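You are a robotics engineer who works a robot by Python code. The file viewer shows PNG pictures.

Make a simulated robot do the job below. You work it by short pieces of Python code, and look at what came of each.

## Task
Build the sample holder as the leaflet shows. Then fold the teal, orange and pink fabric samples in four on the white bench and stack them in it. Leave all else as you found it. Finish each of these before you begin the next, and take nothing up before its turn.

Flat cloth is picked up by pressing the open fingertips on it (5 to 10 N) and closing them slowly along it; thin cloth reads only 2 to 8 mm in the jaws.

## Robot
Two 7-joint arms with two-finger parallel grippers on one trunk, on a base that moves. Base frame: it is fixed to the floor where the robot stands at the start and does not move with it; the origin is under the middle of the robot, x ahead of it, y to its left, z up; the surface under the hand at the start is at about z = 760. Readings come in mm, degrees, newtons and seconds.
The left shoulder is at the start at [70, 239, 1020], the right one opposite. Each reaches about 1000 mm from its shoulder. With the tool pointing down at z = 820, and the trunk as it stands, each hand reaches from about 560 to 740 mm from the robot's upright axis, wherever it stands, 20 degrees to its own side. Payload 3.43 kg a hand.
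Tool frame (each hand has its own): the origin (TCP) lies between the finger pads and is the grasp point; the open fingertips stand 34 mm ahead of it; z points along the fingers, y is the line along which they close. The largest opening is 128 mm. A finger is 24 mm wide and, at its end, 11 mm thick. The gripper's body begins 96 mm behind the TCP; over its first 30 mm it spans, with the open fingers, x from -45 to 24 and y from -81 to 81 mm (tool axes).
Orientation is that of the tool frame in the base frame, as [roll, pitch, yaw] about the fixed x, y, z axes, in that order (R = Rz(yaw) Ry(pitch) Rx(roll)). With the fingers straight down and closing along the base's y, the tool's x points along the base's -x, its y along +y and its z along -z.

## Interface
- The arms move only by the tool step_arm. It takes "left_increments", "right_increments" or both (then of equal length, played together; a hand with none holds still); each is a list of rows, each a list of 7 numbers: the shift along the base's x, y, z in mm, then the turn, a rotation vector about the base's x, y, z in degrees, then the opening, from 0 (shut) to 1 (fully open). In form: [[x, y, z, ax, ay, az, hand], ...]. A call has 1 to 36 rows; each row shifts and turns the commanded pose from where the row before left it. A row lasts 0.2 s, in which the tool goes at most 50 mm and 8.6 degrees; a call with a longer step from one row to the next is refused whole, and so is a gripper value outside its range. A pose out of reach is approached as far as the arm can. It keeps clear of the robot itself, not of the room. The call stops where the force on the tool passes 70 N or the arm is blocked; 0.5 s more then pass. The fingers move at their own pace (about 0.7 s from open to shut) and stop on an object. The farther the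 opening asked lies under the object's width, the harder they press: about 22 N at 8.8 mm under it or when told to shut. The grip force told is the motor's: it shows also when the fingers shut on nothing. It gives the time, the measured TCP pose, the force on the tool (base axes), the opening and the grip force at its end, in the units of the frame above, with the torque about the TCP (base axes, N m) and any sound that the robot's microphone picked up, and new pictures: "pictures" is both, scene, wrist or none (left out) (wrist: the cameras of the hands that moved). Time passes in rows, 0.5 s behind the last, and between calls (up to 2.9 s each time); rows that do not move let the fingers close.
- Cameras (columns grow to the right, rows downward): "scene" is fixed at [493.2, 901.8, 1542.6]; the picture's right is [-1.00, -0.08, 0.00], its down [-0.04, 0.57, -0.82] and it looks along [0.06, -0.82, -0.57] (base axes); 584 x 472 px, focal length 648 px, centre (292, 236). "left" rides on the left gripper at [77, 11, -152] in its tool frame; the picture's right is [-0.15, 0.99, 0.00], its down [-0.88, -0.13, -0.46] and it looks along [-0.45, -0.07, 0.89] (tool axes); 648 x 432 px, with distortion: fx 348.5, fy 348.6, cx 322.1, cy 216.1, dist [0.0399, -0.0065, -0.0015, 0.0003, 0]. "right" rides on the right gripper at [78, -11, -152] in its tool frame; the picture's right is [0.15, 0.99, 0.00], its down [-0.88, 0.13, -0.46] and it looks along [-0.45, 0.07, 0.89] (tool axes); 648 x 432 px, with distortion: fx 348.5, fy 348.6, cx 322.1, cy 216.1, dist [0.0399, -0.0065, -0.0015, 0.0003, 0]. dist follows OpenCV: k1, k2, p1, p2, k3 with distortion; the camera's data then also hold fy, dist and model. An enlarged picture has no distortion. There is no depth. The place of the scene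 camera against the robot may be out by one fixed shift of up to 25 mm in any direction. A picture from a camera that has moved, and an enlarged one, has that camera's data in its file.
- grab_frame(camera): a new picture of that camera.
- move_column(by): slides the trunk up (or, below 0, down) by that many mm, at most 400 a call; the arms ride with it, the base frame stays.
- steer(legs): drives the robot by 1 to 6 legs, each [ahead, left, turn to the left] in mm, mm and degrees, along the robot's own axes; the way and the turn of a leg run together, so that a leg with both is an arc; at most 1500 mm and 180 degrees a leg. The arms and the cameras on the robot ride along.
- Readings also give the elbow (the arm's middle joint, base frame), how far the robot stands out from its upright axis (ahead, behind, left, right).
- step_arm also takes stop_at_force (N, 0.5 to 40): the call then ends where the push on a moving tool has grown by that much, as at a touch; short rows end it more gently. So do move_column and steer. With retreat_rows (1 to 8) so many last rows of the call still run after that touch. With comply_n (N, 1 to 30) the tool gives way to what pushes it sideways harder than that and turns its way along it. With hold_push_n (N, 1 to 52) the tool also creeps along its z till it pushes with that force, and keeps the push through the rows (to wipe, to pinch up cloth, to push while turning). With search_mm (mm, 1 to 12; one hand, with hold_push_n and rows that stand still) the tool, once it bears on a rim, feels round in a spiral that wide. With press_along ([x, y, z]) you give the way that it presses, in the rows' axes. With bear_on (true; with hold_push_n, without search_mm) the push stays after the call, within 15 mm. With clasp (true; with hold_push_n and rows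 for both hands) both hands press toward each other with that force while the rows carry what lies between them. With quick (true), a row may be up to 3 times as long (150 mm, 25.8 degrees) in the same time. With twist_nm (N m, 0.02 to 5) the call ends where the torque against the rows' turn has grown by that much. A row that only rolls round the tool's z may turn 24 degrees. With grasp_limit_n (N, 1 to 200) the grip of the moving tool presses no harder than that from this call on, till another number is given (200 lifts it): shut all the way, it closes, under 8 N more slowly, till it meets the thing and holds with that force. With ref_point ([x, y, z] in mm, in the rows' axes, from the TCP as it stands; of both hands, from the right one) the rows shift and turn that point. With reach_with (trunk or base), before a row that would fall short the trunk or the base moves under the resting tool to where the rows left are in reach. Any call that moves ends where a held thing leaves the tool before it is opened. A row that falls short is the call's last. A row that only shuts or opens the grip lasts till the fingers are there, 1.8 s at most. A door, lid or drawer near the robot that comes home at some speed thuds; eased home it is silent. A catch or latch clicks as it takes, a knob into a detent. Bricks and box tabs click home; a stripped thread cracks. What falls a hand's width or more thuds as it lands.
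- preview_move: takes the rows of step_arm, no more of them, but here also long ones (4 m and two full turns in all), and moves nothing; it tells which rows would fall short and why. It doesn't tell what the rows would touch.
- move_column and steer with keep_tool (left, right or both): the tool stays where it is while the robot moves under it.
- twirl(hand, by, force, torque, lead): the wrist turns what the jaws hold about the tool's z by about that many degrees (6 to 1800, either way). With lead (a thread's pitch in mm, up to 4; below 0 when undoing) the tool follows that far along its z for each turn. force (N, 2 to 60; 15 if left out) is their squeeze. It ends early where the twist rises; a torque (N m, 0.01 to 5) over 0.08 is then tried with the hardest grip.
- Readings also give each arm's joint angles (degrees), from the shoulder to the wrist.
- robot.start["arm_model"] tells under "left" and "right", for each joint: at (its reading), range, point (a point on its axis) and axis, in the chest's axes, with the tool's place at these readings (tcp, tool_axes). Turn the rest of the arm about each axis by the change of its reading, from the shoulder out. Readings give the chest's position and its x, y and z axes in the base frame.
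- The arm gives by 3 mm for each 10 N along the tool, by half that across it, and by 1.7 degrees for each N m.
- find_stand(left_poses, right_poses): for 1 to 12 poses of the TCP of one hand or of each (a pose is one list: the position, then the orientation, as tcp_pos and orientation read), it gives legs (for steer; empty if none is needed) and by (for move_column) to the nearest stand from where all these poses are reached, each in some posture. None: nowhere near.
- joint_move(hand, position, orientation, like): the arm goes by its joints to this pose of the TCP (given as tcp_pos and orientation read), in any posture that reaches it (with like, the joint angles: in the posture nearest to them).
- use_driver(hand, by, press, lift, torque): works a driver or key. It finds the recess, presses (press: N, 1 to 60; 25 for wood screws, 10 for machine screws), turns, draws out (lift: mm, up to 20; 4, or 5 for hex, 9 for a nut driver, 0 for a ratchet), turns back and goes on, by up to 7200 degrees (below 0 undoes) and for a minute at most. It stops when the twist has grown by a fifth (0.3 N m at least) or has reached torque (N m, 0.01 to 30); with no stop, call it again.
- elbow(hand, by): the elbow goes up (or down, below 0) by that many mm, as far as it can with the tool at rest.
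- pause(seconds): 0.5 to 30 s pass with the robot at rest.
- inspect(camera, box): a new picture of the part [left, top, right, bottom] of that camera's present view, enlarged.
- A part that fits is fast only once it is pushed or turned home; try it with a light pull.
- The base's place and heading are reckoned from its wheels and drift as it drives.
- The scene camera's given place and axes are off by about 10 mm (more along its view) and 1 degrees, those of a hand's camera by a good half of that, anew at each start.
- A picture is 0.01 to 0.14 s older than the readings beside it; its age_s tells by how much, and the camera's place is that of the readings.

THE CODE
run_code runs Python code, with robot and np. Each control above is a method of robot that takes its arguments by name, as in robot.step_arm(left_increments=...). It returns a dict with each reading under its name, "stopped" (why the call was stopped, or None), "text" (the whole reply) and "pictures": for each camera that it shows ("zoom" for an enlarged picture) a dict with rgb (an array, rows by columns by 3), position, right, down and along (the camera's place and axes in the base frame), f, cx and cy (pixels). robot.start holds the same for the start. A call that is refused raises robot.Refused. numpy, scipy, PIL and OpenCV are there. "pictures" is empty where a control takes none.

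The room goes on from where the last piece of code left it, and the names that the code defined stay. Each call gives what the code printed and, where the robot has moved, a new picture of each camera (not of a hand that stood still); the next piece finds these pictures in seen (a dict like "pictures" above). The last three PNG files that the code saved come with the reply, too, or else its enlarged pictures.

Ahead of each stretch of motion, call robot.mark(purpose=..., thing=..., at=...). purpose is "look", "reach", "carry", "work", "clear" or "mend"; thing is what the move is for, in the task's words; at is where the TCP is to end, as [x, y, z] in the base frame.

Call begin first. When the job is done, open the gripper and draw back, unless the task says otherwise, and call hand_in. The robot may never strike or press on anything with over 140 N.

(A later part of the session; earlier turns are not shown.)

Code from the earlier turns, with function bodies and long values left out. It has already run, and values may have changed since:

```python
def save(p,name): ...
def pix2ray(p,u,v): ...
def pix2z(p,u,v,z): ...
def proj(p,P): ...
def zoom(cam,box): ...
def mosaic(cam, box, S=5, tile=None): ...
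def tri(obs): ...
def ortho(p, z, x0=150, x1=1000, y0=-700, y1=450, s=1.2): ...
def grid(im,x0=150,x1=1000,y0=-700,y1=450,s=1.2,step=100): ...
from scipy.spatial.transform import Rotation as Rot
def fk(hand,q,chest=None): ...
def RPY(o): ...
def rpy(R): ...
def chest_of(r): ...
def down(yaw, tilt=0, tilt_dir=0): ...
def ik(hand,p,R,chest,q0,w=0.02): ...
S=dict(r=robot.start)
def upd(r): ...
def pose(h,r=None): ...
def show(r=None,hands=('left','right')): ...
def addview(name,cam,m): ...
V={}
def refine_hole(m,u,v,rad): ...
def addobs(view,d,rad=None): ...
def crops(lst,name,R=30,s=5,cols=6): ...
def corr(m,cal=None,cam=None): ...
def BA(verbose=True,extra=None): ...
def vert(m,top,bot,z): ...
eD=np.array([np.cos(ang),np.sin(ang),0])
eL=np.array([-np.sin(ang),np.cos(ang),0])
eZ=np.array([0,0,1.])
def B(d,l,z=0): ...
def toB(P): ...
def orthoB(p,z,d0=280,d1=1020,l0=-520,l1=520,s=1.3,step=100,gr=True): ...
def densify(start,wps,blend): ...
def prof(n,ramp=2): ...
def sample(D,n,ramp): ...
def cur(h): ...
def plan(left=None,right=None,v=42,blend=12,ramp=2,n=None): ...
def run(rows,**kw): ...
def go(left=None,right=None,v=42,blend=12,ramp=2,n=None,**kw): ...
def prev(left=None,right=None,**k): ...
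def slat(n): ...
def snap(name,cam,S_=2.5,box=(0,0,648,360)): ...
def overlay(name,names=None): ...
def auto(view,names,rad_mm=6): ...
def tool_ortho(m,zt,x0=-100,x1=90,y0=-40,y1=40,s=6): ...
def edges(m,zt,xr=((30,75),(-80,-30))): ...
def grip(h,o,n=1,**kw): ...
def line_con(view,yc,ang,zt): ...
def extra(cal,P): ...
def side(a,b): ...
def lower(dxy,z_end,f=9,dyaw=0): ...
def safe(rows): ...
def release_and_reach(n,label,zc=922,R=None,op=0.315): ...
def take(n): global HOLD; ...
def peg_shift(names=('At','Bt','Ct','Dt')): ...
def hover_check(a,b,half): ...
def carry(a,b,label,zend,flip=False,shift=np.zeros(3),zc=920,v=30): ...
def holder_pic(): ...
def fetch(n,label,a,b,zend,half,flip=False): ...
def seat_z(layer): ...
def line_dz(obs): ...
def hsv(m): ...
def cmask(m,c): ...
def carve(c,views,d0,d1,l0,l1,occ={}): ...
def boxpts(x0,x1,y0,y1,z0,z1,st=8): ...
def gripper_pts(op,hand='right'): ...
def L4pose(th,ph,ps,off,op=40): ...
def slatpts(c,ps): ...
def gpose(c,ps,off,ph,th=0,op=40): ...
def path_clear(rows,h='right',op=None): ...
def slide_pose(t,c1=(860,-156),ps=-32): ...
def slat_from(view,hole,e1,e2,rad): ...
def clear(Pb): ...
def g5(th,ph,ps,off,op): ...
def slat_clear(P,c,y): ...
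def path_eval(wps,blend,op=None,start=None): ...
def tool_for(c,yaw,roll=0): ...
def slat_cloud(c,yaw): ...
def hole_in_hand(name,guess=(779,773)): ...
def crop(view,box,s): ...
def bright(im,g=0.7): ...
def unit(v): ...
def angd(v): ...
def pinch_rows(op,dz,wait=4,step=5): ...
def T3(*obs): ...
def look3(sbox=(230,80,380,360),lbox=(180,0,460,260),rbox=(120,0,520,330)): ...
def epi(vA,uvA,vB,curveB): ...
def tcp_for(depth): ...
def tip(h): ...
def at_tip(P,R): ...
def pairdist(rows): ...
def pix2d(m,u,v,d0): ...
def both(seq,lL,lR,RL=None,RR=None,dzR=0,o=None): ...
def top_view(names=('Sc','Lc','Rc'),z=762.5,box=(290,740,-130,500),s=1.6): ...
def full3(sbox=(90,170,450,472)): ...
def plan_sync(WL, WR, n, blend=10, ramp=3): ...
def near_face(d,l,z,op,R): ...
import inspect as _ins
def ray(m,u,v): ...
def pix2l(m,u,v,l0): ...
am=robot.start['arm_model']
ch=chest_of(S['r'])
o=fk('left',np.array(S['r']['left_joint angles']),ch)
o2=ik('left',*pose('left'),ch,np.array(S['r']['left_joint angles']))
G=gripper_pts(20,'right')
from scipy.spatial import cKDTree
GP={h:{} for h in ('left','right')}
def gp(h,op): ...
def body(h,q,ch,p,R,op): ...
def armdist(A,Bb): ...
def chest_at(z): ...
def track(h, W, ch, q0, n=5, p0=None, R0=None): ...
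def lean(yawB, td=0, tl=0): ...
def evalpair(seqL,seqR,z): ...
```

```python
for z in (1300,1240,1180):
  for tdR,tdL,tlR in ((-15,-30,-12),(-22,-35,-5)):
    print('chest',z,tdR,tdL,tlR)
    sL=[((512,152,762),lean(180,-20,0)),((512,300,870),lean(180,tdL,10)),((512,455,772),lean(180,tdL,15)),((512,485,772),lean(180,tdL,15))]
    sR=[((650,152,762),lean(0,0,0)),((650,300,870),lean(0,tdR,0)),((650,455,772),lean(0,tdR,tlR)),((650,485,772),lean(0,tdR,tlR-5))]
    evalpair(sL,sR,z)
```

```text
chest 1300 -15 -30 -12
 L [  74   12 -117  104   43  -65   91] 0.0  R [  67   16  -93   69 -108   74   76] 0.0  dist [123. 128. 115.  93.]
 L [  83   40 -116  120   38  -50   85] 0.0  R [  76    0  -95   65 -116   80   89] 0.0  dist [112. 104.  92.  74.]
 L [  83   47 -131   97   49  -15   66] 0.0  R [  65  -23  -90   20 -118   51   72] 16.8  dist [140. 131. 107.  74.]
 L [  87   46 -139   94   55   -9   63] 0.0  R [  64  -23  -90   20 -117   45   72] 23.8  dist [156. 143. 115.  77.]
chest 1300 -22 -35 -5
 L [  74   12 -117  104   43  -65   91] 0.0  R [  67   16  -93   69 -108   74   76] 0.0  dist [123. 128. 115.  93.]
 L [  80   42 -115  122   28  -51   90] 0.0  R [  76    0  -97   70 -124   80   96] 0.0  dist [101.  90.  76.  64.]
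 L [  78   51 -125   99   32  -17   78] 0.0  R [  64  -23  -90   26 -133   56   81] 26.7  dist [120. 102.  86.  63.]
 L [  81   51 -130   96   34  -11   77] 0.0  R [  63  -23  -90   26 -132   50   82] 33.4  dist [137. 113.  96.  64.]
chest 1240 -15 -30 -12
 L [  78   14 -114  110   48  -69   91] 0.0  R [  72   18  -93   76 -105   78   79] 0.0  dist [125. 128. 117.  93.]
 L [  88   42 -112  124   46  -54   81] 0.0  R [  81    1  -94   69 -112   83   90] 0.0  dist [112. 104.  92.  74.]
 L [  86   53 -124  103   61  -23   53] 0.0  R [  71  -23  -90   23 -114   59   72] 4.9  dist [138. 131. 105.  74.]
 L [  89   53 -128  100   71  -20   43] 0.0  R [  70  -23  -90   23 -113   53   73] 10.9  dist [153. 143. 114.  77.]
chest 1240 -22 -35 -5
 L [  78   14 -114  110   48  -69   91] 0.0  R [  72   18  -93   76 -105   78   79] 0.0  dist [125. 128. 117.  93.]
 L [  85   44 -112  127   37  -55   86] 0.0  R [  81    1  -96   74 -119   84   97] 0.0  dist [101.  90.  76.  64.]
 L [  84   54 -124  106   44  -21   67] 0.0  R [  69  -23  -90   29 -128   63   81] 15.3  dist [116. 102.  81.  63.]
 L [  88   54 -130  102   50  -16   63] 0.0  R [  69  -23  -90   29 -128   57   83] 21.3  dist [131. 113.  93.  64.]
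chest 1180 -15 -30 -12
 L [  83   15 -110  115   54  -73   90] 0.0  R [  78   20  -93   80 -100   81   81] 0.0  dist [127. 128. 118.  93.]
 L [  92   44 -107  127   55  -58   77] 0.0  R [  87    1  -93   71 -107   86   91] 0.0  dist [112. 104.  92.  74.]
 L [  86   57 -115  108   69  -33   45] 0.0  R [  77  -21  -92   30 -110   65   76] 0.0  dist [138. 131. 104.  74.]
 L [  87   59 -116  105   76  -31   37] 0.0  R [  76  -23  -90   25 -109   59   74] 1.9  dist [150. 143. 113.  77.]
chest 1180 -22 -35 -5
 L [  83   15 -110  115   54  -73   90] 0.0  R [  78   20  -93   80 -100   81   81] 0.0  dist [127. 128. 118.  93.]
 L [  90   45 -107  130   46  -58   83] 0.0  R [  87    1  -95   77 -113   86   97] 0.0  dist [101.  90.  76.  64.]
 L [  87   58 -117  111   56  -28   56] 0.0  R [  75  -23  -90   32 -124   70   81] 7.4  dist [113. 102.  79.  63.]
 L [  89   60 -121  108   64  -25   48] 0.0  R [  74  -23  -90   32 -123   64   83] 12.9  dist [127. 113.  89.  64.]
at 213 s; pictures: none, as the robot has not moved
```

```python
def chest_pose(z,dyaw=0,dl=0,dd=0):
    Rz=Rot.from_euler('z',dyaw,degrees=True).as_matrix()
    c=Rz@np.array([7.,0.4,0])+eL*dl+eD*dd; c[2]=z
    return (c,Rz)
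QL0=np.array([80,20,-112,105,60,-60,70.]); QR0=np.array([75,10,-92,70,-104,75,75.])
def feas(h,P,R,ch,q0=None):
    q=(QL0 if h=='left' else QR0).copy() if q0 is None else q0
    for _ in range(3): q,e=ik(h,at_tip(B(*P),R),R,ch,q)
    return q,e
def lrange(h,d,R,ch,ls):
    ok=[l for l in ls if feas(h,(d,l,770),R,ch)[1]<0.5]
    return (min(ok),max(ok)) if ok else None
ls=list(range(-420,560,20))
for z in (1260,1180):
    ch=chest_pose(z)
    print('chest',z)
    for d in (650,475):
        print('  right d',d,[ (tl,lrange('right',d,lean(0,-8,tl),ch,ls)) for tl in (-15,0,20)])
    for d in (512,335):
        print('  left d',d,[ (tl,lrange('left',d,lean(180,-20,tl),ch,ls)) for tl in (-20,0,25)])
```

```text
chest 1260
  right d 650 [(-15, (-420, 420)), (0, (-420, 360)), (20, (-420, 260))]
  right d 475 [(-15, (-420, 500)), (0, (-420, 420)), (20, (-420, 320))]
  left d 512 [(-20, (-60, 540)), (0, (-160, 540)), (25, (-260, 540))]
  left d 335 [(-20, (-60, 540)), (0, (-200, 540)), (25, (-300, 540))]
chest 1180
  right d 650 [(-15, (-420, 440)), (0, (-420, 380)), (20, (-420, 280))]
  right d 475 [(-15, (-420, 500)), (0, (-420, 440)), (20, (-420, 340))]
  left d 512 [(-20, (-60, 540)), (0, (-140, 540)), (25, (-260, 540))]
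  left d 335 [(-20, (-20, 540)), (0, (-140, 540)), (25, (-280, 540))]
at 213 s; pictures: none, as the robot has not moved
```

```python
def simrows(rows,step=2,z=None,verbose=True):
    ch=chest_of(S['r']) if z is None else chest_at(z)
    st={h:list(cur(h)) for h in ('left','right')}
    q={h:np.array(S['r'][h+'_joint angles'],float) for h in st}
    N=len(next(iter(rows.values()))); worst=[1e9,None]; errs={h:0 for h in st}; env={h:1e9 for h in st}
    for i in range(N):
        for h in rows:
            a=rows[h][i]; st[h][0]=st[h][0]+a[:3]; st[h][1]=Rot.from_rotvec(np.radians(a[3:6])).as_matrix()@st[h][1]; st[h][2]=a[6]
            q[h],e=ik(h,st[h][0],st[h][1],ch,q[h]); errs[h]=max(errs[h],e)
        if i%step==0 or i==N-1:
            Bd={h:body(h,q[h],ch,st[h][0],st[h][1],st[h][2]*128) for h in st}
            dd=armdist(Bd['left'],Bd['right'])
            if dd.min()<worst[0]: worst=[dd.min(),i,dd]
            for h in st:
                Gb=np.array([toB(p) for p in Bd[h][2][::5]])
                env[h]=min(env[h],envclear(Gb))
    if verbose: print('rows',N,'armdist',worst,'ik err',{h:round(e,1) for h,e in errs.items()},'env',{h:round(e) for h,e in env.items()},'q end',{h:np.round(q[h]).astype(int).tolist() for h in q})
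    return q
def envclear(G):
    # bench coords; leaflet face, holder box, sill
    d,l,z=G.T
    lf=np.where((l>20)&(l<480)&(z<1035),(723+0.593*(z-766)-d)*0.86,1e3)
    hb=np.sqrt(np.maximum(0,np.maximum(347-d,d-612))**2+np.maximum(0,np.maximum(-407-l,l+112))**2+np.maximum(0,z-862)**2)
    sl=np.hypot(np.maximum(0,897-d),np.maximum(0,np.maximum(931-z,z-962)))
    return min(lf.min(),hb.min(),sl.min(),(955-d).min())
def T(d,l,z,R,op=None): return (at_tip(B(d,l,z),R),R,None if op is None else op/128)
for z in (1335,1300):
    ch=chest_pose(z)
    print(z,[ (tl,td,lrange('right',650,lean(0,td,tl),ch,list(range(300,480,5)))) for tl,td in ((-20,-8),(-15,-8),(-15,0),(-10,-5))])
print(np.round(lean(-90),2),np.round(pose('left')[1],2))
Rb=lean(-90,-6,0)
WL=[T(676,436,800,pose('left')[1],30),T(640,442,806,Rb,4),T(612,444,790,Rb,3),T(612,444,769,Rb,3),T(664,444,769,Rb,3),T(668,440,800,Rb,3)]
rowsA=plan(left=WL,v=18,blend=4,ramp=1)
print(len(rowsA['left'])); simrows(rowsA); print(safe(rowsA))
```

```text
1335 [(-20, -8, (300, 415)), (-15, -8, (300, 395)), (-15, 0, (300, 365)), (-10, -5, (300, 365))]
1300 [(-20, -8, (300, 435)), (-15, -8, (300, 415)), (-15, 0, (300, 385)), (-10, -5, (300, 385))]
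[[-0.3 -0.9 -0. ]
 [-0.9  0.3 -0. ]
 [ 0.   0.  -1. ]] [[-0.3 -0.9  0. ]
 [-0.9  0.3 -0. ]
 [ 0.  -0.  -1. ]]
13
rows 13 armdist [np.float64(64.0), 0, array([159., 124., 124.,  64.])] ik err {'left': np.float64(48.6), 'right': 0} env {'left': 20, 'right': 12} q end {'left': [69, -2, -97, 2, 97, -70, 74], 'right': [69, 11, -99, 57, -102, 68, -20]}
True
at 213 s; pictures: scene
```

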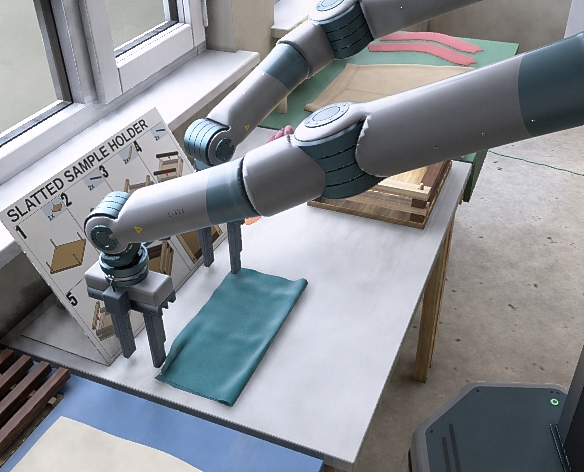

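```python
robot.mark(purpose='mend',thing='teal fabric sample (curled corner)',at=WL[-1][0].tolist())
r=go(left=WL[:3],v=22,blend=5,ramp=1)
print(np.round(toB(tip('left')),1))
r=go(left=WL[3:],v=16,blend=4,ramp=1)
print(np.round(toB(tip('left')),1)); show(hands=('left',))
```

```text
[607.5 443.4 791.9]
[668.4 440.3 799. ]
t 216.3 stopped None chest z 1334.3
  left [773.8, 193.2, 832.8] [-174.1, -0.1, -109.7] F [-1.5, 3.1, -0.3] T [-0.55, -0.38, 0.03] open 3.3 grip 0.0 q [70.9, 18.0, -96.1, 48.2, 82.4, -63.1, 103.3] el [463.0, 341.0, 1195.0]
at 216 s; pictures: scene, left
```

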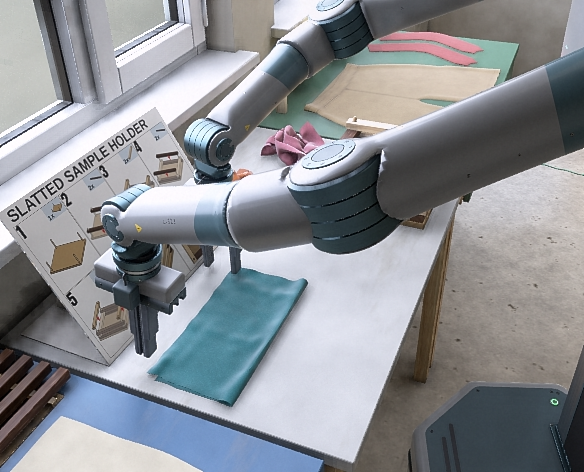

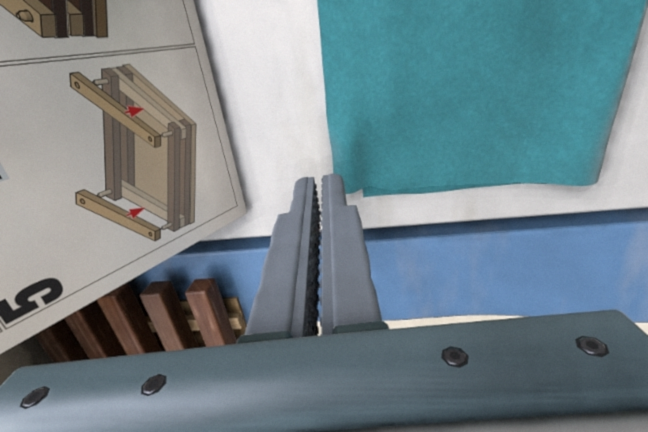

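```python
z1=robot.inspect(camera='scene',box=[135,320,245,410])
z2=robot.inspect(camera='left',box=[250,30,550,230])
```

```text
at 216 s; pictures: 1185_zoom.png, 1186_zoom.png
```

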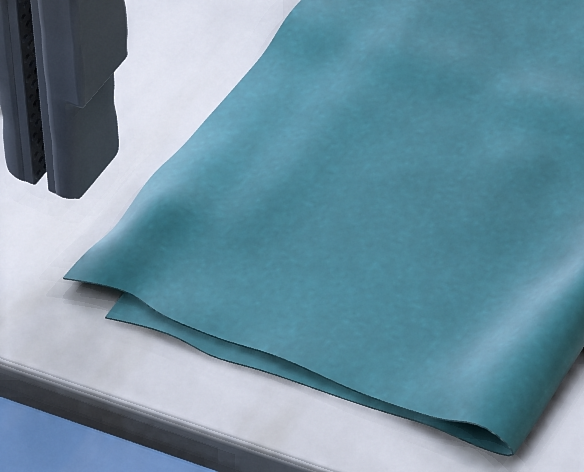

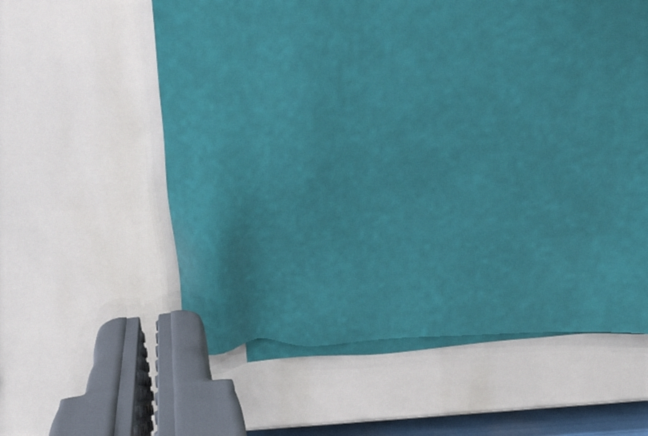

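```python
RLf=lean(180,-10,0); RRf=lean(0,-2,0)
from scipy.spatial.transform import Slerp
def mid(Ra,Rb_,t): return Slerp([0,1],Rot.from_matrix([Ra,Rb_]))(t).as_matrix()
RL0=pose('left')[1]; RR0=pose('right')[1]
WL=[T(630,400,835,mid(RL0,RLf,0.2),8),T(540,260,860,mid(RL0,RLf,0.75),18),T(512,152,860,RLf,20)]
WR=[T(668,166,815,mid(RR0,RRf,0.2),36),T(656,158,850,mid(RR0,RRf,0.75),22),T(650,152,860,RRf,20)]
rows=plan_sync(WL,WR,16,blend=10,ramp=2)
print({h:np.abs(a[:,:3]).max() for h,a in rows.items()},{h:np.linalg.norm(a[:,3:6],axis=1).max() for h,a in rows.items()})
simrows(rows)
if safe(rows):
    robot.mark(purpose='reach',thing='teal fabric sample (short edge corners)',at=T(650,152,762,RRf)[0].tolist())
    run(rows)
    upd(robot.move_column(by=-60)); show()
    print(np.round(toB(tip('left')),1),np.round(toB(tip('right')),1))
```

```text
{'left': np.float64(20.47553134197567), 'right': np.float64(16.1920778112667)} {'left': np.float64(7.250932730627781), 'right': np.float64(7.2527899915972425)}
rows 16 armdist [np.float64(39.0), 10, array([82., 75., 73., 39.])] ik err {'left': np.float64(0.0), 'right': np.float64(0.0)} env {'left': 61, 'right': 16} q end {'left': [79, 13, -110, 103, 63, -69, 80], 'right': [72, 19, -92, 78, -107, 78, 81]}
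t 221.4 stopped None chest z 1273.1
  left [527.9, -26.5, 835.1] [-179.8, 10.1, 160.7] F [0.2, -0.3, -0.2] T [0.03, 0.05, -0.04] open 19.4 grip 0.1 q [80.9, 12.6, -111.7, 104.5, 63.7, -67.6, 81.0] el [488.0, 303.0, 1195.0]
  right [663.1, -73.6, 834.8] [-179.9, -1.9, -19.1] F [-5.5, -0.2, -3.0] T [-0.07, -1.01, -0.08] open 20.6 grip 0.0 q [73.7, 18.6, -94.7, 78.6, -105.7, 77.0, 81.7] el [469.0, -345.0, 1154.0]
[512.4 151.1 801.6] [650.8 152.  800.8]
at 221 s; pictures: scene, right, left
```

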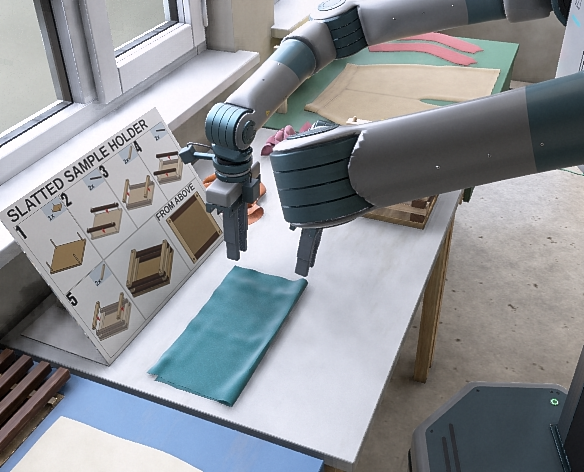

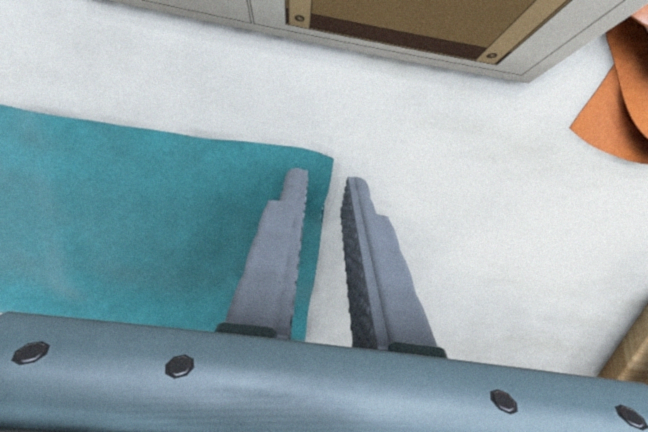

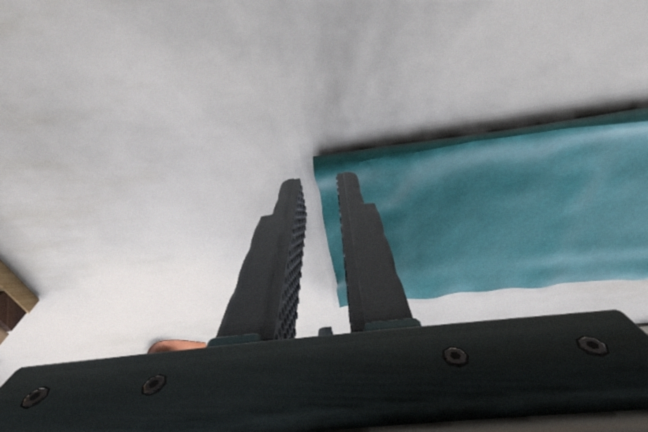

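```python
zr=robot.inspect(camera='right',box=[250,120,400,260])['pictures']['zoom']; addview('zr','right',zr)
zl=robot.inspect(camera='left',box=[260,120,470,330])['pictures']['zoom']; addview('zl','left',zl)
zs=robot.inspect(camera='scene',box=[215,240,325,320])['pictures']['zoom']; addview('zs','scene',zs)
```

```text
at 221 s; pictures: 1191_zoom.png, 1192_zoom.png, 1193_zoom.png
```

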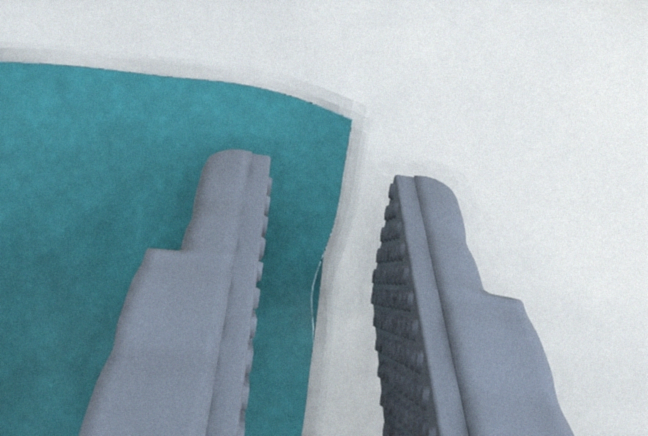

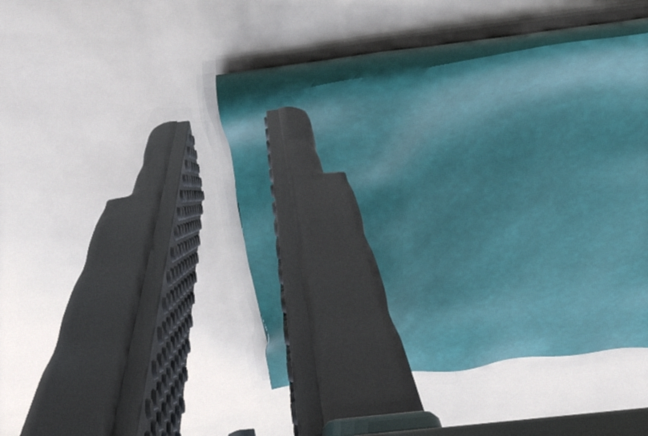

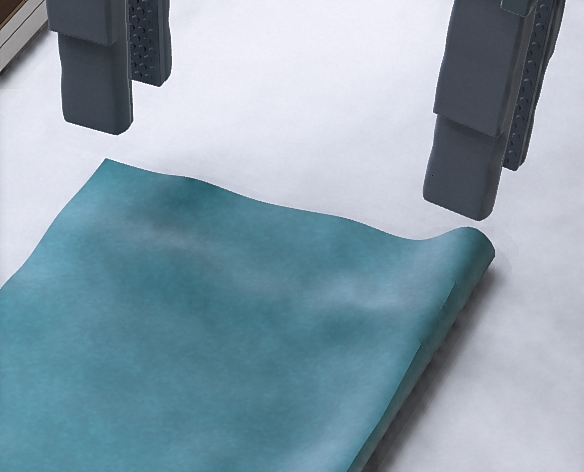

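```python
print(T3(('zr',351,120),('zl',272,388),('zs',106,158)))
print(T3(('zl',217,75),('zs',494,258)))
print(T3(('zl',224,130),('zs',470,227)))
cr=corr(V['zr']); cl=corr(V['zl']); cs=corr(V['zs'])
for uv in [(322,255),(312,340),(305,435),(260,90),(0,63)]: print(uv,np.round(toB(pix2z(cr,*uv,765)),1))
for uv in [(217,75),(648,17),(236,210),(265,335)]: print(uv,np.round(toB(pix2z(cl,*uv,766)),1))
```

```text
[660.3 148.4 766.8] err [0.3 0.3 0.1]
[672.  -80.5 766.8]
[506.3 147.2 765.5] err [0.7 0.7]
[526.4 -30.3 765.5]
[516.5 147.9 778.7] err [2.4 2.4]
[536.2 -33.  778.7]
(322, 255) [629.  149.2 765. ]
(312, 340) [608.1 148.1 765. ]
(305, 435) [582.9 145.8 765. ]
(260, 90) [663.1 167.4 765. ]
(0, 63) [660.4 220.1 765. ]
(217, 75) [506.7 147.2 766. ]
(648, 17) [505.9 278.3 766. ]
(236, 210) [560.7 146.  766. ]
(265, 335) [627.1 149.2 766. ]
at 221 s; pictures: none, as the robot has not moved
```

```python
robot.mark(purpose='reach',thing='teal fabric sample (short edge corners)',at=T(652,151,762,RRf)[0].tolist())
go(left=[T(512,151,784,RLf,20)],right=[T(652,151,777,RRf,20)],v=14,ramp=1)
r=run({'left':pinch_rows(20,17),'right':pinch_rows(20,11)},hold_push_n=7)
show(); print(np.round(toB(tip('left')),1),np.round(toB(tip('right')),1)); print(r['text'][:600])
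```

```text
t 227.0 stopped None chest z 1273.3
  left [527.6, -27.2, 795.5] [179.8, 10.1, 160.6] F [0.8, -0.1, 7.0] T [0.21, 0.15, -0.02] open 0.0 grip 17.0 q [76.9, 11.6, -112.9, 100.5, 60.5, -66.1, 80.1] el [482.0, 296.0, 1165.0]
  right [663.9, -73.3, 796.7] [-179.8, -2.1, -19.8] F [-5.8, -0.6, 6.3] T [0.13, -0.9, -0.05] open 1.6 grip 22.1 q [70.7, 17.2, -95.4, 74.4, -107.6, 74.0, 80.5] el [464.0, -335.0, 1132.0]
[512.4 150.6 762. ] [651.5 152.6 762.7]
t: 227.0
left_tcp_pos: [527.6, -27.2, 795.5]
left_orientation: [179.8, 10.1, 160.6]
left_contact_force: [0.8, -0.1, 7.0]
left_mean force: [0.43, -0.23, 6.6]
left_ft_torque: [0.21, 0.15, -0.02]
left_opening: 0.0
left_finger_force: 17.0
left_joint angles: [76.9, 11.6, -112.9, 100.5, 60.5, -66.1, 80.1]
left_elbow: [482.0, 296.0, 1165.0]
right_tcp_pos: [663.9, -73.3, 796.7]
right_orientation: [-179.8, -2.1, -19.8]
right_contact_force: [-5.8, -0.6, 6.3]
right_mean force: [-5.96, -0.65, 6.82]
right_ft_torque: [0.13, -0.9, -0.05]
right_opening: 1.6
right_finger_force: 22.1
right_joint angles: [70.7,
at 227 s; pictures: scene, right, left
```

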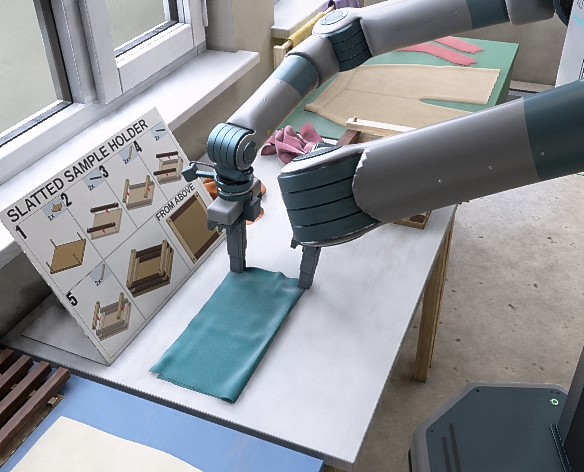

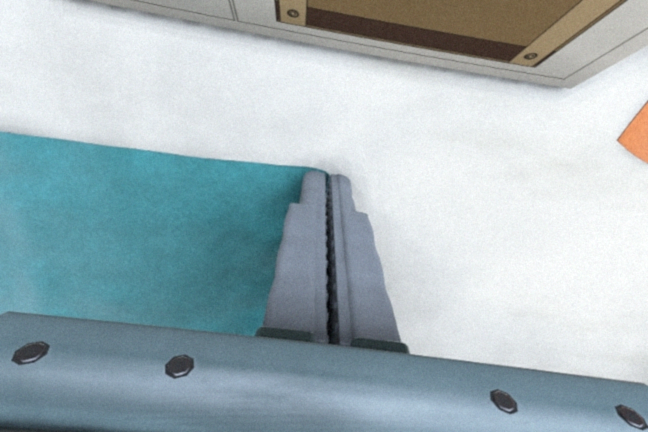

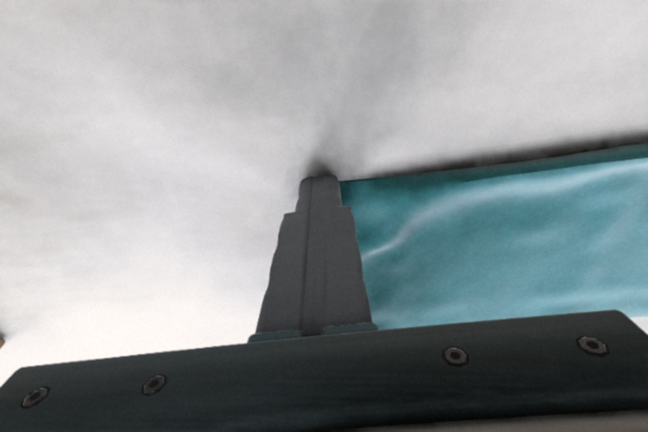

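```python
zr=robot.inspect(camera='right',box=[270,140,390,230])['pictures']['zoom']; addview('zr','right',zr)
zl=robot.inspect(camera='left',box=[270,140,450,270])['pictures']['zoom']; addview('zl','left',zl)
zs=robot.inspect(camera='scene',box=[215,240,325,320])['pictures']['zoom']; addview('zs','scene',zs)
```

```text
at 227 s; pictures: 1197_zoom.png, 1198_zoom.png, 1199_zoom.png
```

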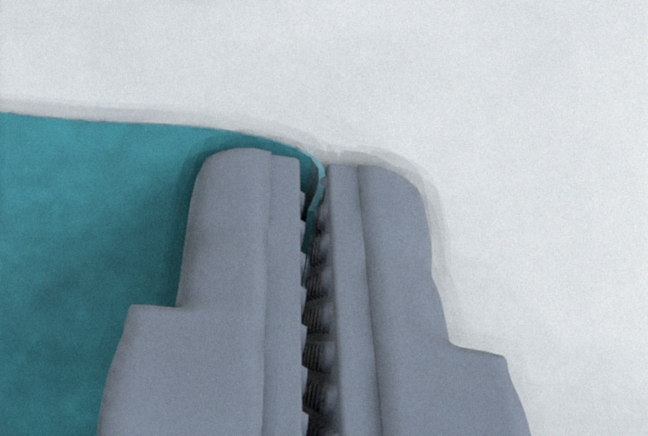

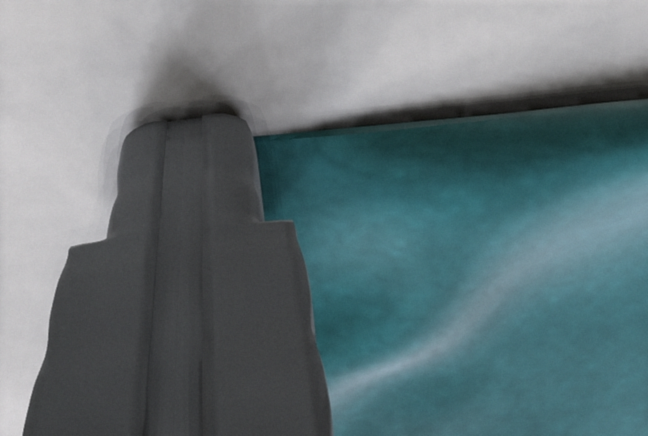

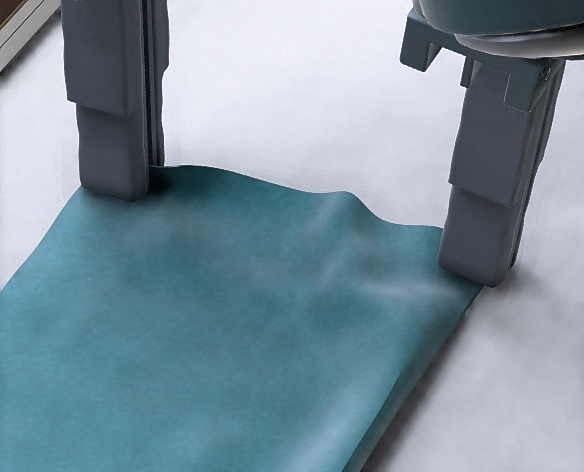

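```python
cr=corr(V['zr']); cl=corr(V['zl']); cs=corr(V['zs'])
for uv in [(257,137),(450,117),(648,100)]: print('L',uv,[np.round(toB(pix2z(cl,*uv,z)),1).tolist() for z in (763,767)])
for uv in [(483,287),(442,228),(390,222),(345,192),(300,191),(200,166),(80,187),(400,400)]: print('S',uv,[np.round(toB(pix2z(cs,*uv,z)),1).tolist() for z in (763,767,774)])
RLv2=lean(180,0,0); RRf2=lean(0,9,0)
WL=[T(512,151,780,RLf,20),T(519,152,782,RLv2,22),T(519,152,778,RLv2,22)]
WR=[T(651.5,152,767,mid(RRf,RRf2,0.5)),T(651.5,152,767,RRf2),T(651.5,152,767,RRf2)]
rows=plan_sync(WL,WR,7,blend=3,ramp=1)
simrows(rows,step=1); print(safe(rows))
```

```text
L (257, 137) [[505.5, 162.0, 763.0], [503.1, 162.0, 767.0]]
L (450, 117) [[506.4, 194.3, 763.0], [503.9, 193.5, 767.0]]
L (648, 100) [[507.9, 227.1, 763.0], [505.4, 225.5, 767.0]]
S (483, 287) [[504.3, 161.1, 763.0], [502.4, 165.5, 767.0], [499.3, 173.3, 774.0]]
S (442, 228) [[530.5, 136.0, 763.0], [528.5, 140.5, 767.0], [525.1, 148.5, 774.0]]
S (390, 222) [[549.3, 139.8, 763.0], [547.3, 144.3, 767.0], [543.7, 152.2, 774.0]]
S (345, 192) [[571.6, 129.9, 763.0], [569.4, 134.5, 767.0], [565.6, 142.4, 774.0]]
S (300, 191) [[587.2, 135.5, 763.0], [584.9, 140.0, 767.0], [581.0, 148.0, 774.0]]
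S (200, 166) [[627.9, 135.7, 763.0], [625.5, 140.2, 767.0], [621.2, 148.2, 774.0]]
S (80, 187) [[663.6, 163.4, 763.0], [660.9, 167.8, 767.0], [656.3, 175.5, 774.0]]
S (400, 400) [[508.0, 226.8, 763.0], [506.2, 230.9, 767.0], [503.0, 238.0, 774.0]]
rows 7 armdist [np.float64(51.0), 6, array([57., 73., 51., 60.])] ik err {'left': np.float64(0.0), 'right': np.float64(0.0)} env {'left': 175, 'right': 31} q end {'left': [78, 9, -110, 91, 77, -69, 67], 'right': [70, 14, -91, 61, -96, 79, 66]}
True
at 227 s; pictures: scene
```

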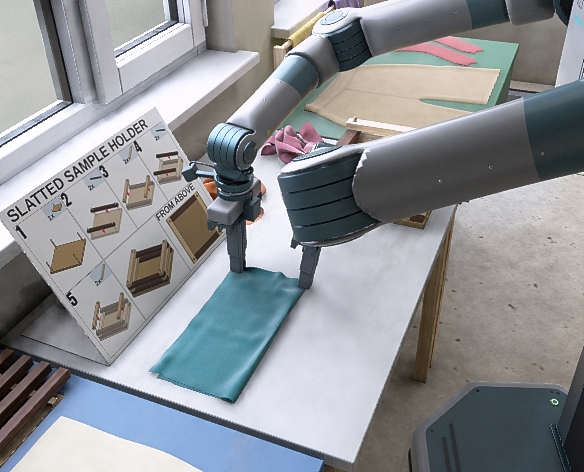

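```python
WL=[T(511,150,780,RLf,12),T(515,146,786,RLv2,22),T(517,145,784,RLv2,22)]
WR=[T(651.5,151,767,mid(RRf,RRf2,0.5)),T(651.5,150,767,RRf2),T(651.5,150,767,RRf2)]
rows=plan_sync(WL,WR,6,blend=3,ramp=1)
robot.mark(purpose='mend',thing='teal fabric sample (crease corner)',at=T(517,145,762,RLv2)[0].tolist())
run(rows); show(); print(np.round(toB(tip('left')),1),np.round(toB(tip('right')),1))
zl=robot.inspect(camera='left',box=[240,110,450,260])['pictures']['zoom']; addview('zl','left',zl)
zs=robot.inspect(camera='scene',box=[215,240,325,320])['pictures']['zoom']; addview('zs','scene',zs)
zr=robot.inspect(camera='right',box=[270,140,390,230])['pictures']['zoom']; addview('zr','right',zr)
```

```text
t 229.2 stopped None chest z 1273.3
  left [536.7, -35.3, 814.7] [180.0, 0.1, 160.3] F [0.4, -1.3, 0.2] T [0.21, 0.07, -0.02] open 22.0 grip 0.1 q [78.6, 9.0, -109.7, 92.4, 76.7, -69.5, 68.2] el [487.0, 276.0, 1178.0]
  right [668.9, -78.3, 797.5] [179.8, 9.1, -19.3] F [-5.1, -1.3, 0.6] T [0.11, -1.0, -0.17] open 1.6 grip 21.6 q [69.9, 14.7, -91.7, 62.4, -96.1, 78.6, 67.3] el [467.0, -316.0, 1128.0]
[517.8 145.9 780.7] [651.3 149.3 763.9]
at 229 s; pictures: scene, right, left, 1203_zoom.png, 1204_zoom.png, 1205_zoom.png
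```

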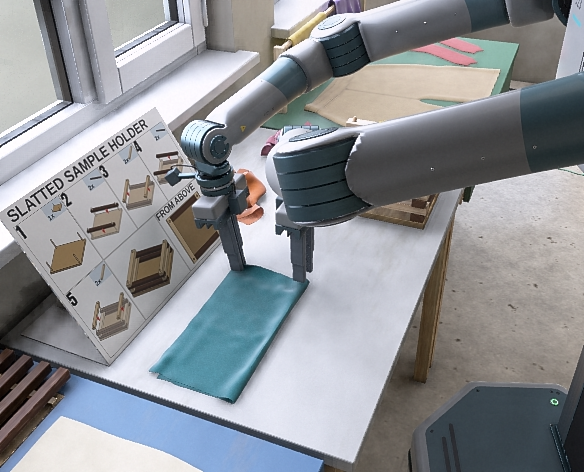

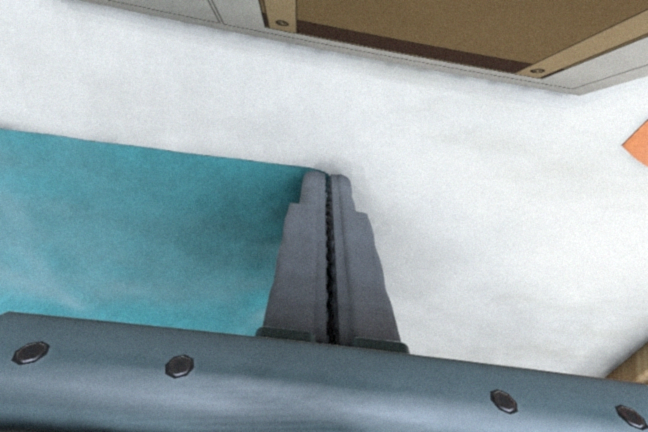

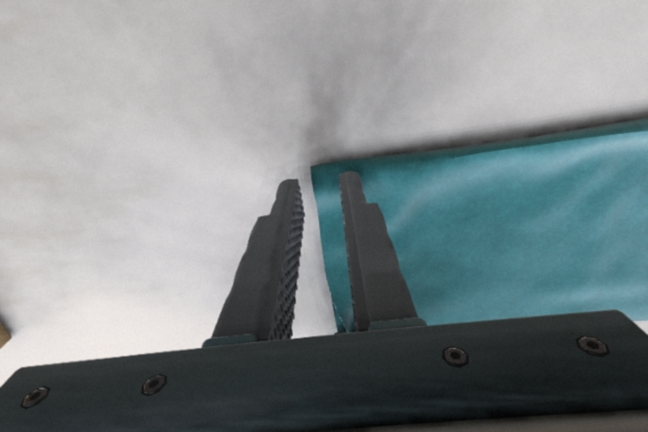

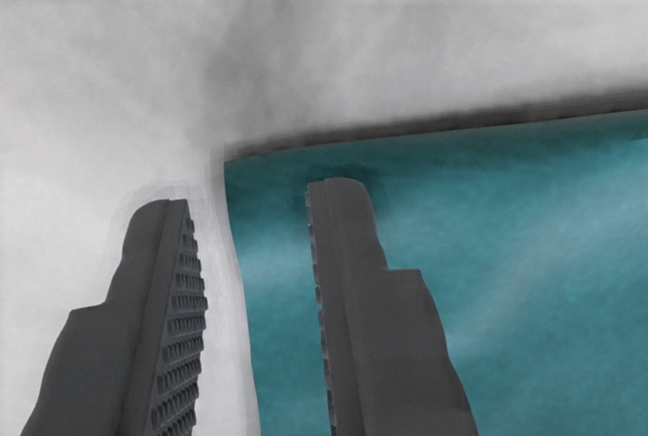

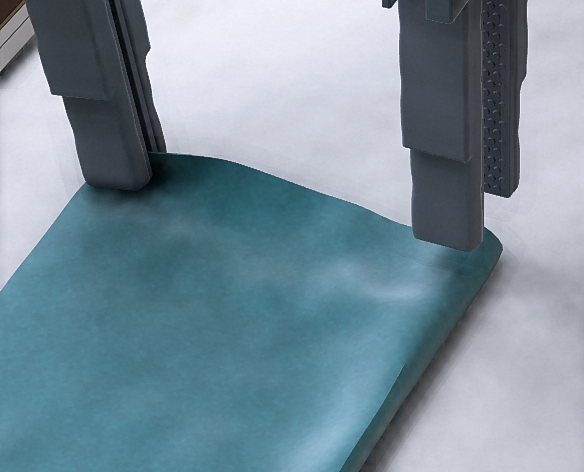

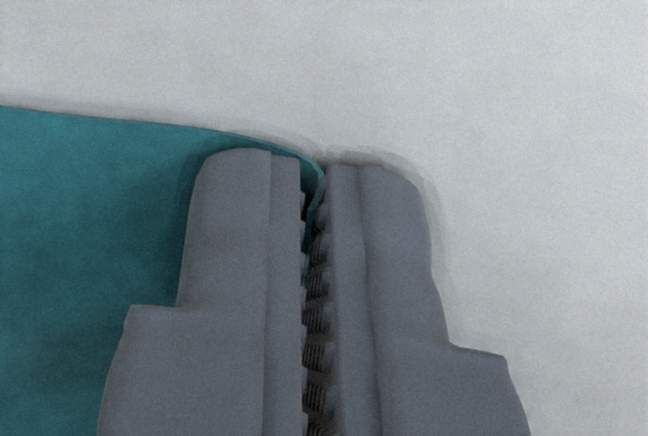

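```python
print(T3(('zl',225,162),('zs',502,247)))
cl=corr(V['zl'])
for uv in [(225,162),(232,240),(248,330),(260,430)]: print('L',uv,[np.round(toB(pix2z(cl,*uv,z)),1).tolist() for z in (765,774)])
```

```text
[505.4 141.2 765.9] err [0.4 0.4]
[523.5 -35.6 765.9]
L (225, 162) [[506.1, 141.1, 765.0], [503.1, 141.9, 774.0]]
L (232, 240) [[523.7, 139.9, 765.0], [519.9, 140.7, 774.0]]
L (248, 330) [[546.0, 140.2, 765.0], [541.3, 141.0, 774.0]]
L (260, 430) [[573.1, 139.2, 765.0], [567.2, 140.0, 774.0]]
at 229 s; pictures: none, as the robot has not moved
```

```python
pr=pinch_rows(22,15); pr[0,:3]+=-1.0*eD-1.5*eL
r=run({'left':pr},hold_push_n=7)
show(); print(np.round(toB(tip('left')),1),np.round(toB(tip('right')),1))
zl=robot.inspect(camera='left',box=[260,140,400,240])['pictures']['zoom']; addview('zl','left',zl)
zs=robot.inspect(camera='scene',box=[215,240,325,320])['pictures']['zoom']; addview('zs','scene',zs)
```

```text
t 231.9 stopped None chest z 1273.3
  left [535.8, -36.7, 796.4] [180.0, 0.1, 160.4] F [1.3, -1.2, 8.4] T [0.19, 0.23, -0.03] open 7.5 grip 21.7 q [76.8, 8.5, -110.1, 90.6, 75.4, -68.7, 67.7] el [484.0, 272.0, 1165.0]
  right [668.4, -78.3, 797.5] [179.8, 9.1, -19.3] F [-6.0, -0.5, 0.2] T [0.06, -1.04, -0.16] open 1.6 grip 21.8 q [69.9, 14.6, -91.7, 62.2, -96.1, 78.6, 67.2] el [467.0, -316.0, 1128.0]
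[517.4 144.3 762.4] [650.8 149.2 763.9]
at 232 s; pictures: scene, left, 1208_zoom.png, 1209_zoom.png
```

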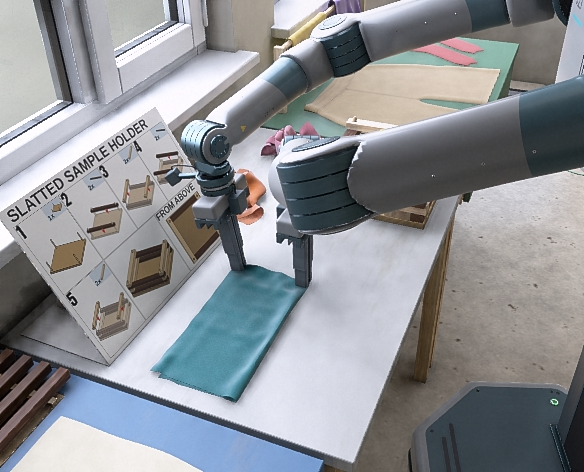

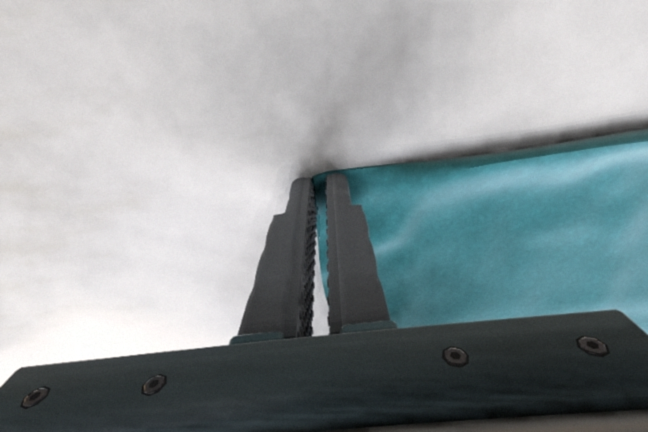

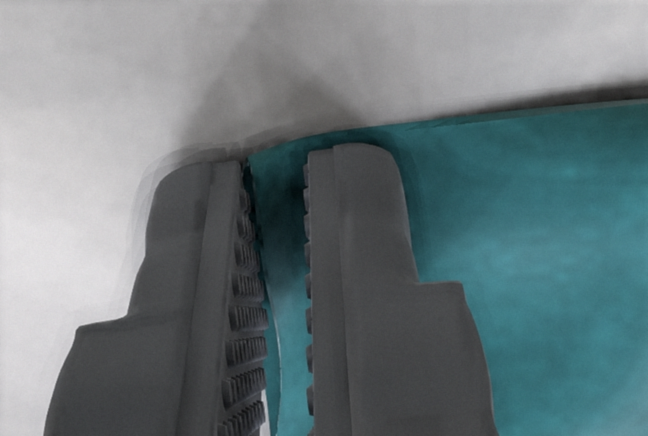

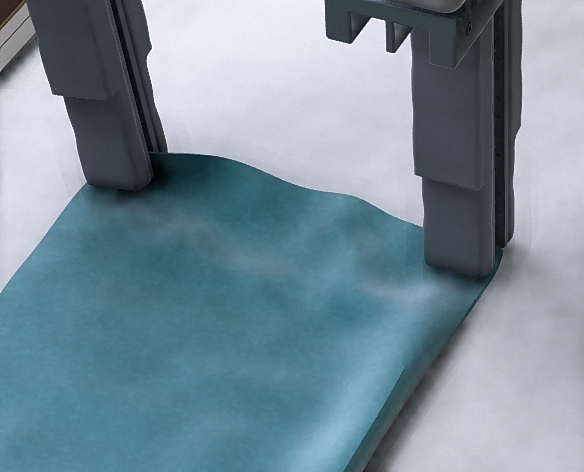

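```python
robot.mark(purpose='work',thing='teal fabric sample (second fold)',at=T(650,398,774,RRf)[0].tolist())
a=np.array([[0,0,4,0,0,0,0],[0,0,8,0,0,0,0],[0,0,10,0,0,0,0],[0,0,8,0,0,0,0]],float)
b=a.copy(); b[0,2]=0
run({'left':a,'right':b}); show(); print(np.round(toB(tip('left')),1),np.round(toB(tip('right')),1))
zl=robot.inspect(camera='left',box=[240,120,450,280])['pictures']['zoom']; addview('zl','left',zl)
zs=robot.inspect(camera='scene',box=[215,230,325,320])['pictures']['zoom']; addview('zs','scene',zs)
zr=robot.inspect(camera='right',box=[230,120,410,260])['pictures']['zoom']; addview('zr','right',zr)
```

```text
t 233.2 stopped None chest z 1273.2
  left [535.3, -35.9, 823.7] [180.0, 0.0, 160.5] F [0.9, -0.9, -0.1] T [0.18, 0.16, -0.03] open 1.8 grip 8.8 q [78.8, 9.4, -108.5, 93.4, 76.8, -70.7, 68.6] el [488.0, 279.0, 1181.0]
  right [668.8, -79.2, 821.9] [179.7, 9.1, -19.4] F [-5.6, -1.1, -2.9] T [0.15, -0.89, -0.18] open 1.6 grip 21.8 q [71.7, 15.8, -91.1, 65.2, -95.3, 80.5, 68.9] el [470.0, -324.0, 1141.0]
[516.6 144.8 789.7] [651.5 148.4 788.3]
at 233 s; pictures: scene, right, left, 1212_zoom.png, 1213_zoom.png, 1214_zoom.png
```

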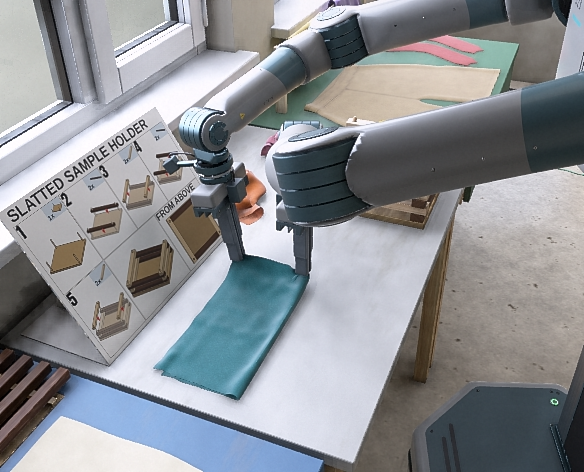

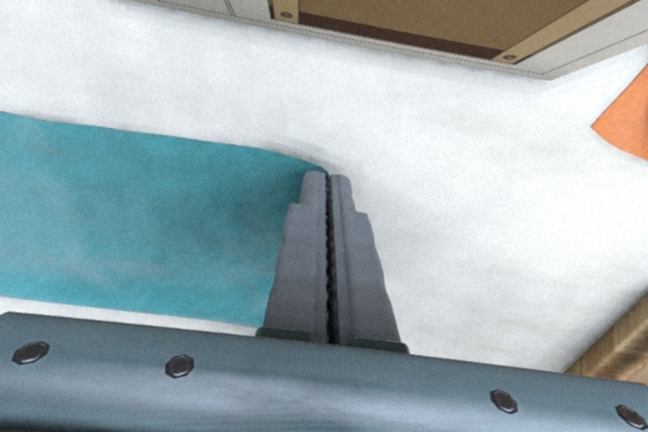

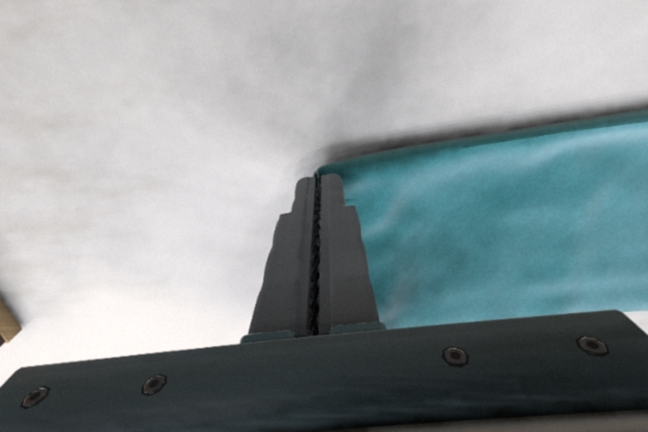

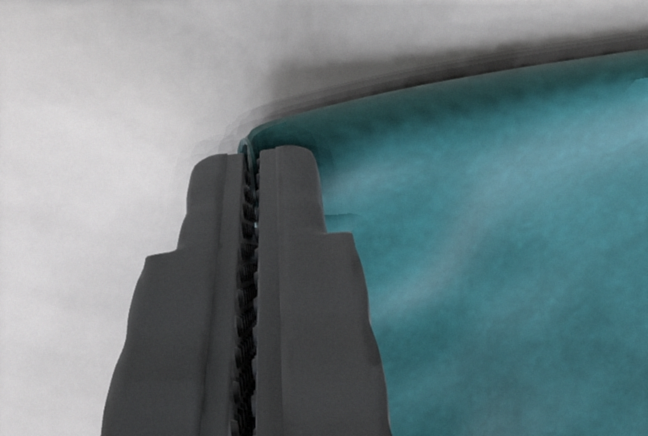

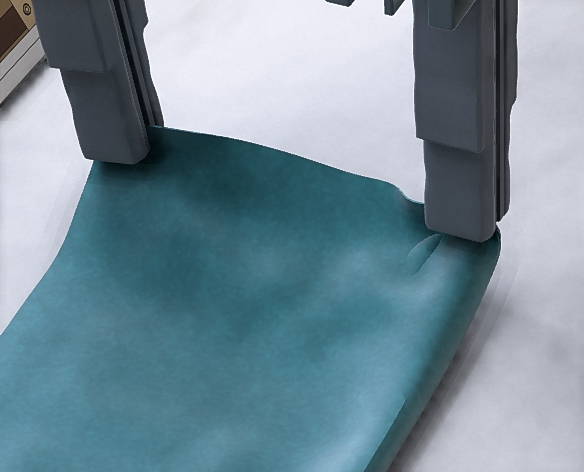

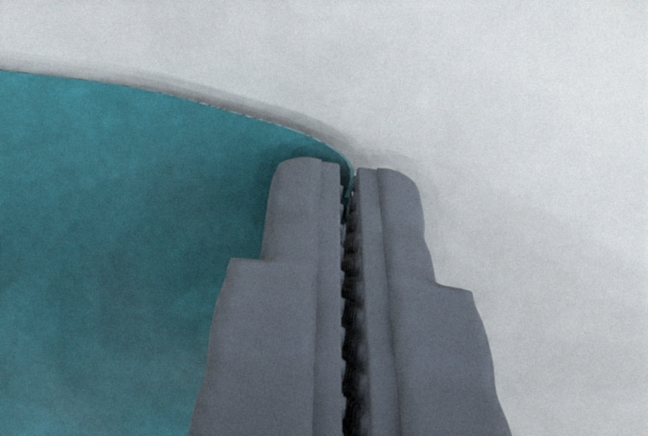

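```python
from PIL import Image, ImageDraw
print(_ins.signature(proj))
def overlay(name,lines,out,gain=1.0):
    m=corr(V[name]); im=Image.fromarray(np.clip(V[name]['rgb']*gain,0,255).astype(np.uint8)).resize((m['rgb'].shape[1]*2,m['rgb'].shape[0]*2),Image.LANCZOS); dr=ImageDraw.Draw(im)
    for pts,col in lines:
        uv=[tuple(2*np.array(proj(m,B(*p))).ravel()[:2]) for p in pts]
        dr.line(uv,fill=col,width=1)
    im.save(out)
ln=[([(646,260,762.5),(646,148,762.5),(520,148,762.5)],(255,0,0))]
overlay('zr',ln,'a.png'); overlay('zl',ln,'b.png',1.5); overlay('zs',ln,'c.png')
```

```text
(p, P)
at 233 s; pictures: a.png, b.png, c.png
```

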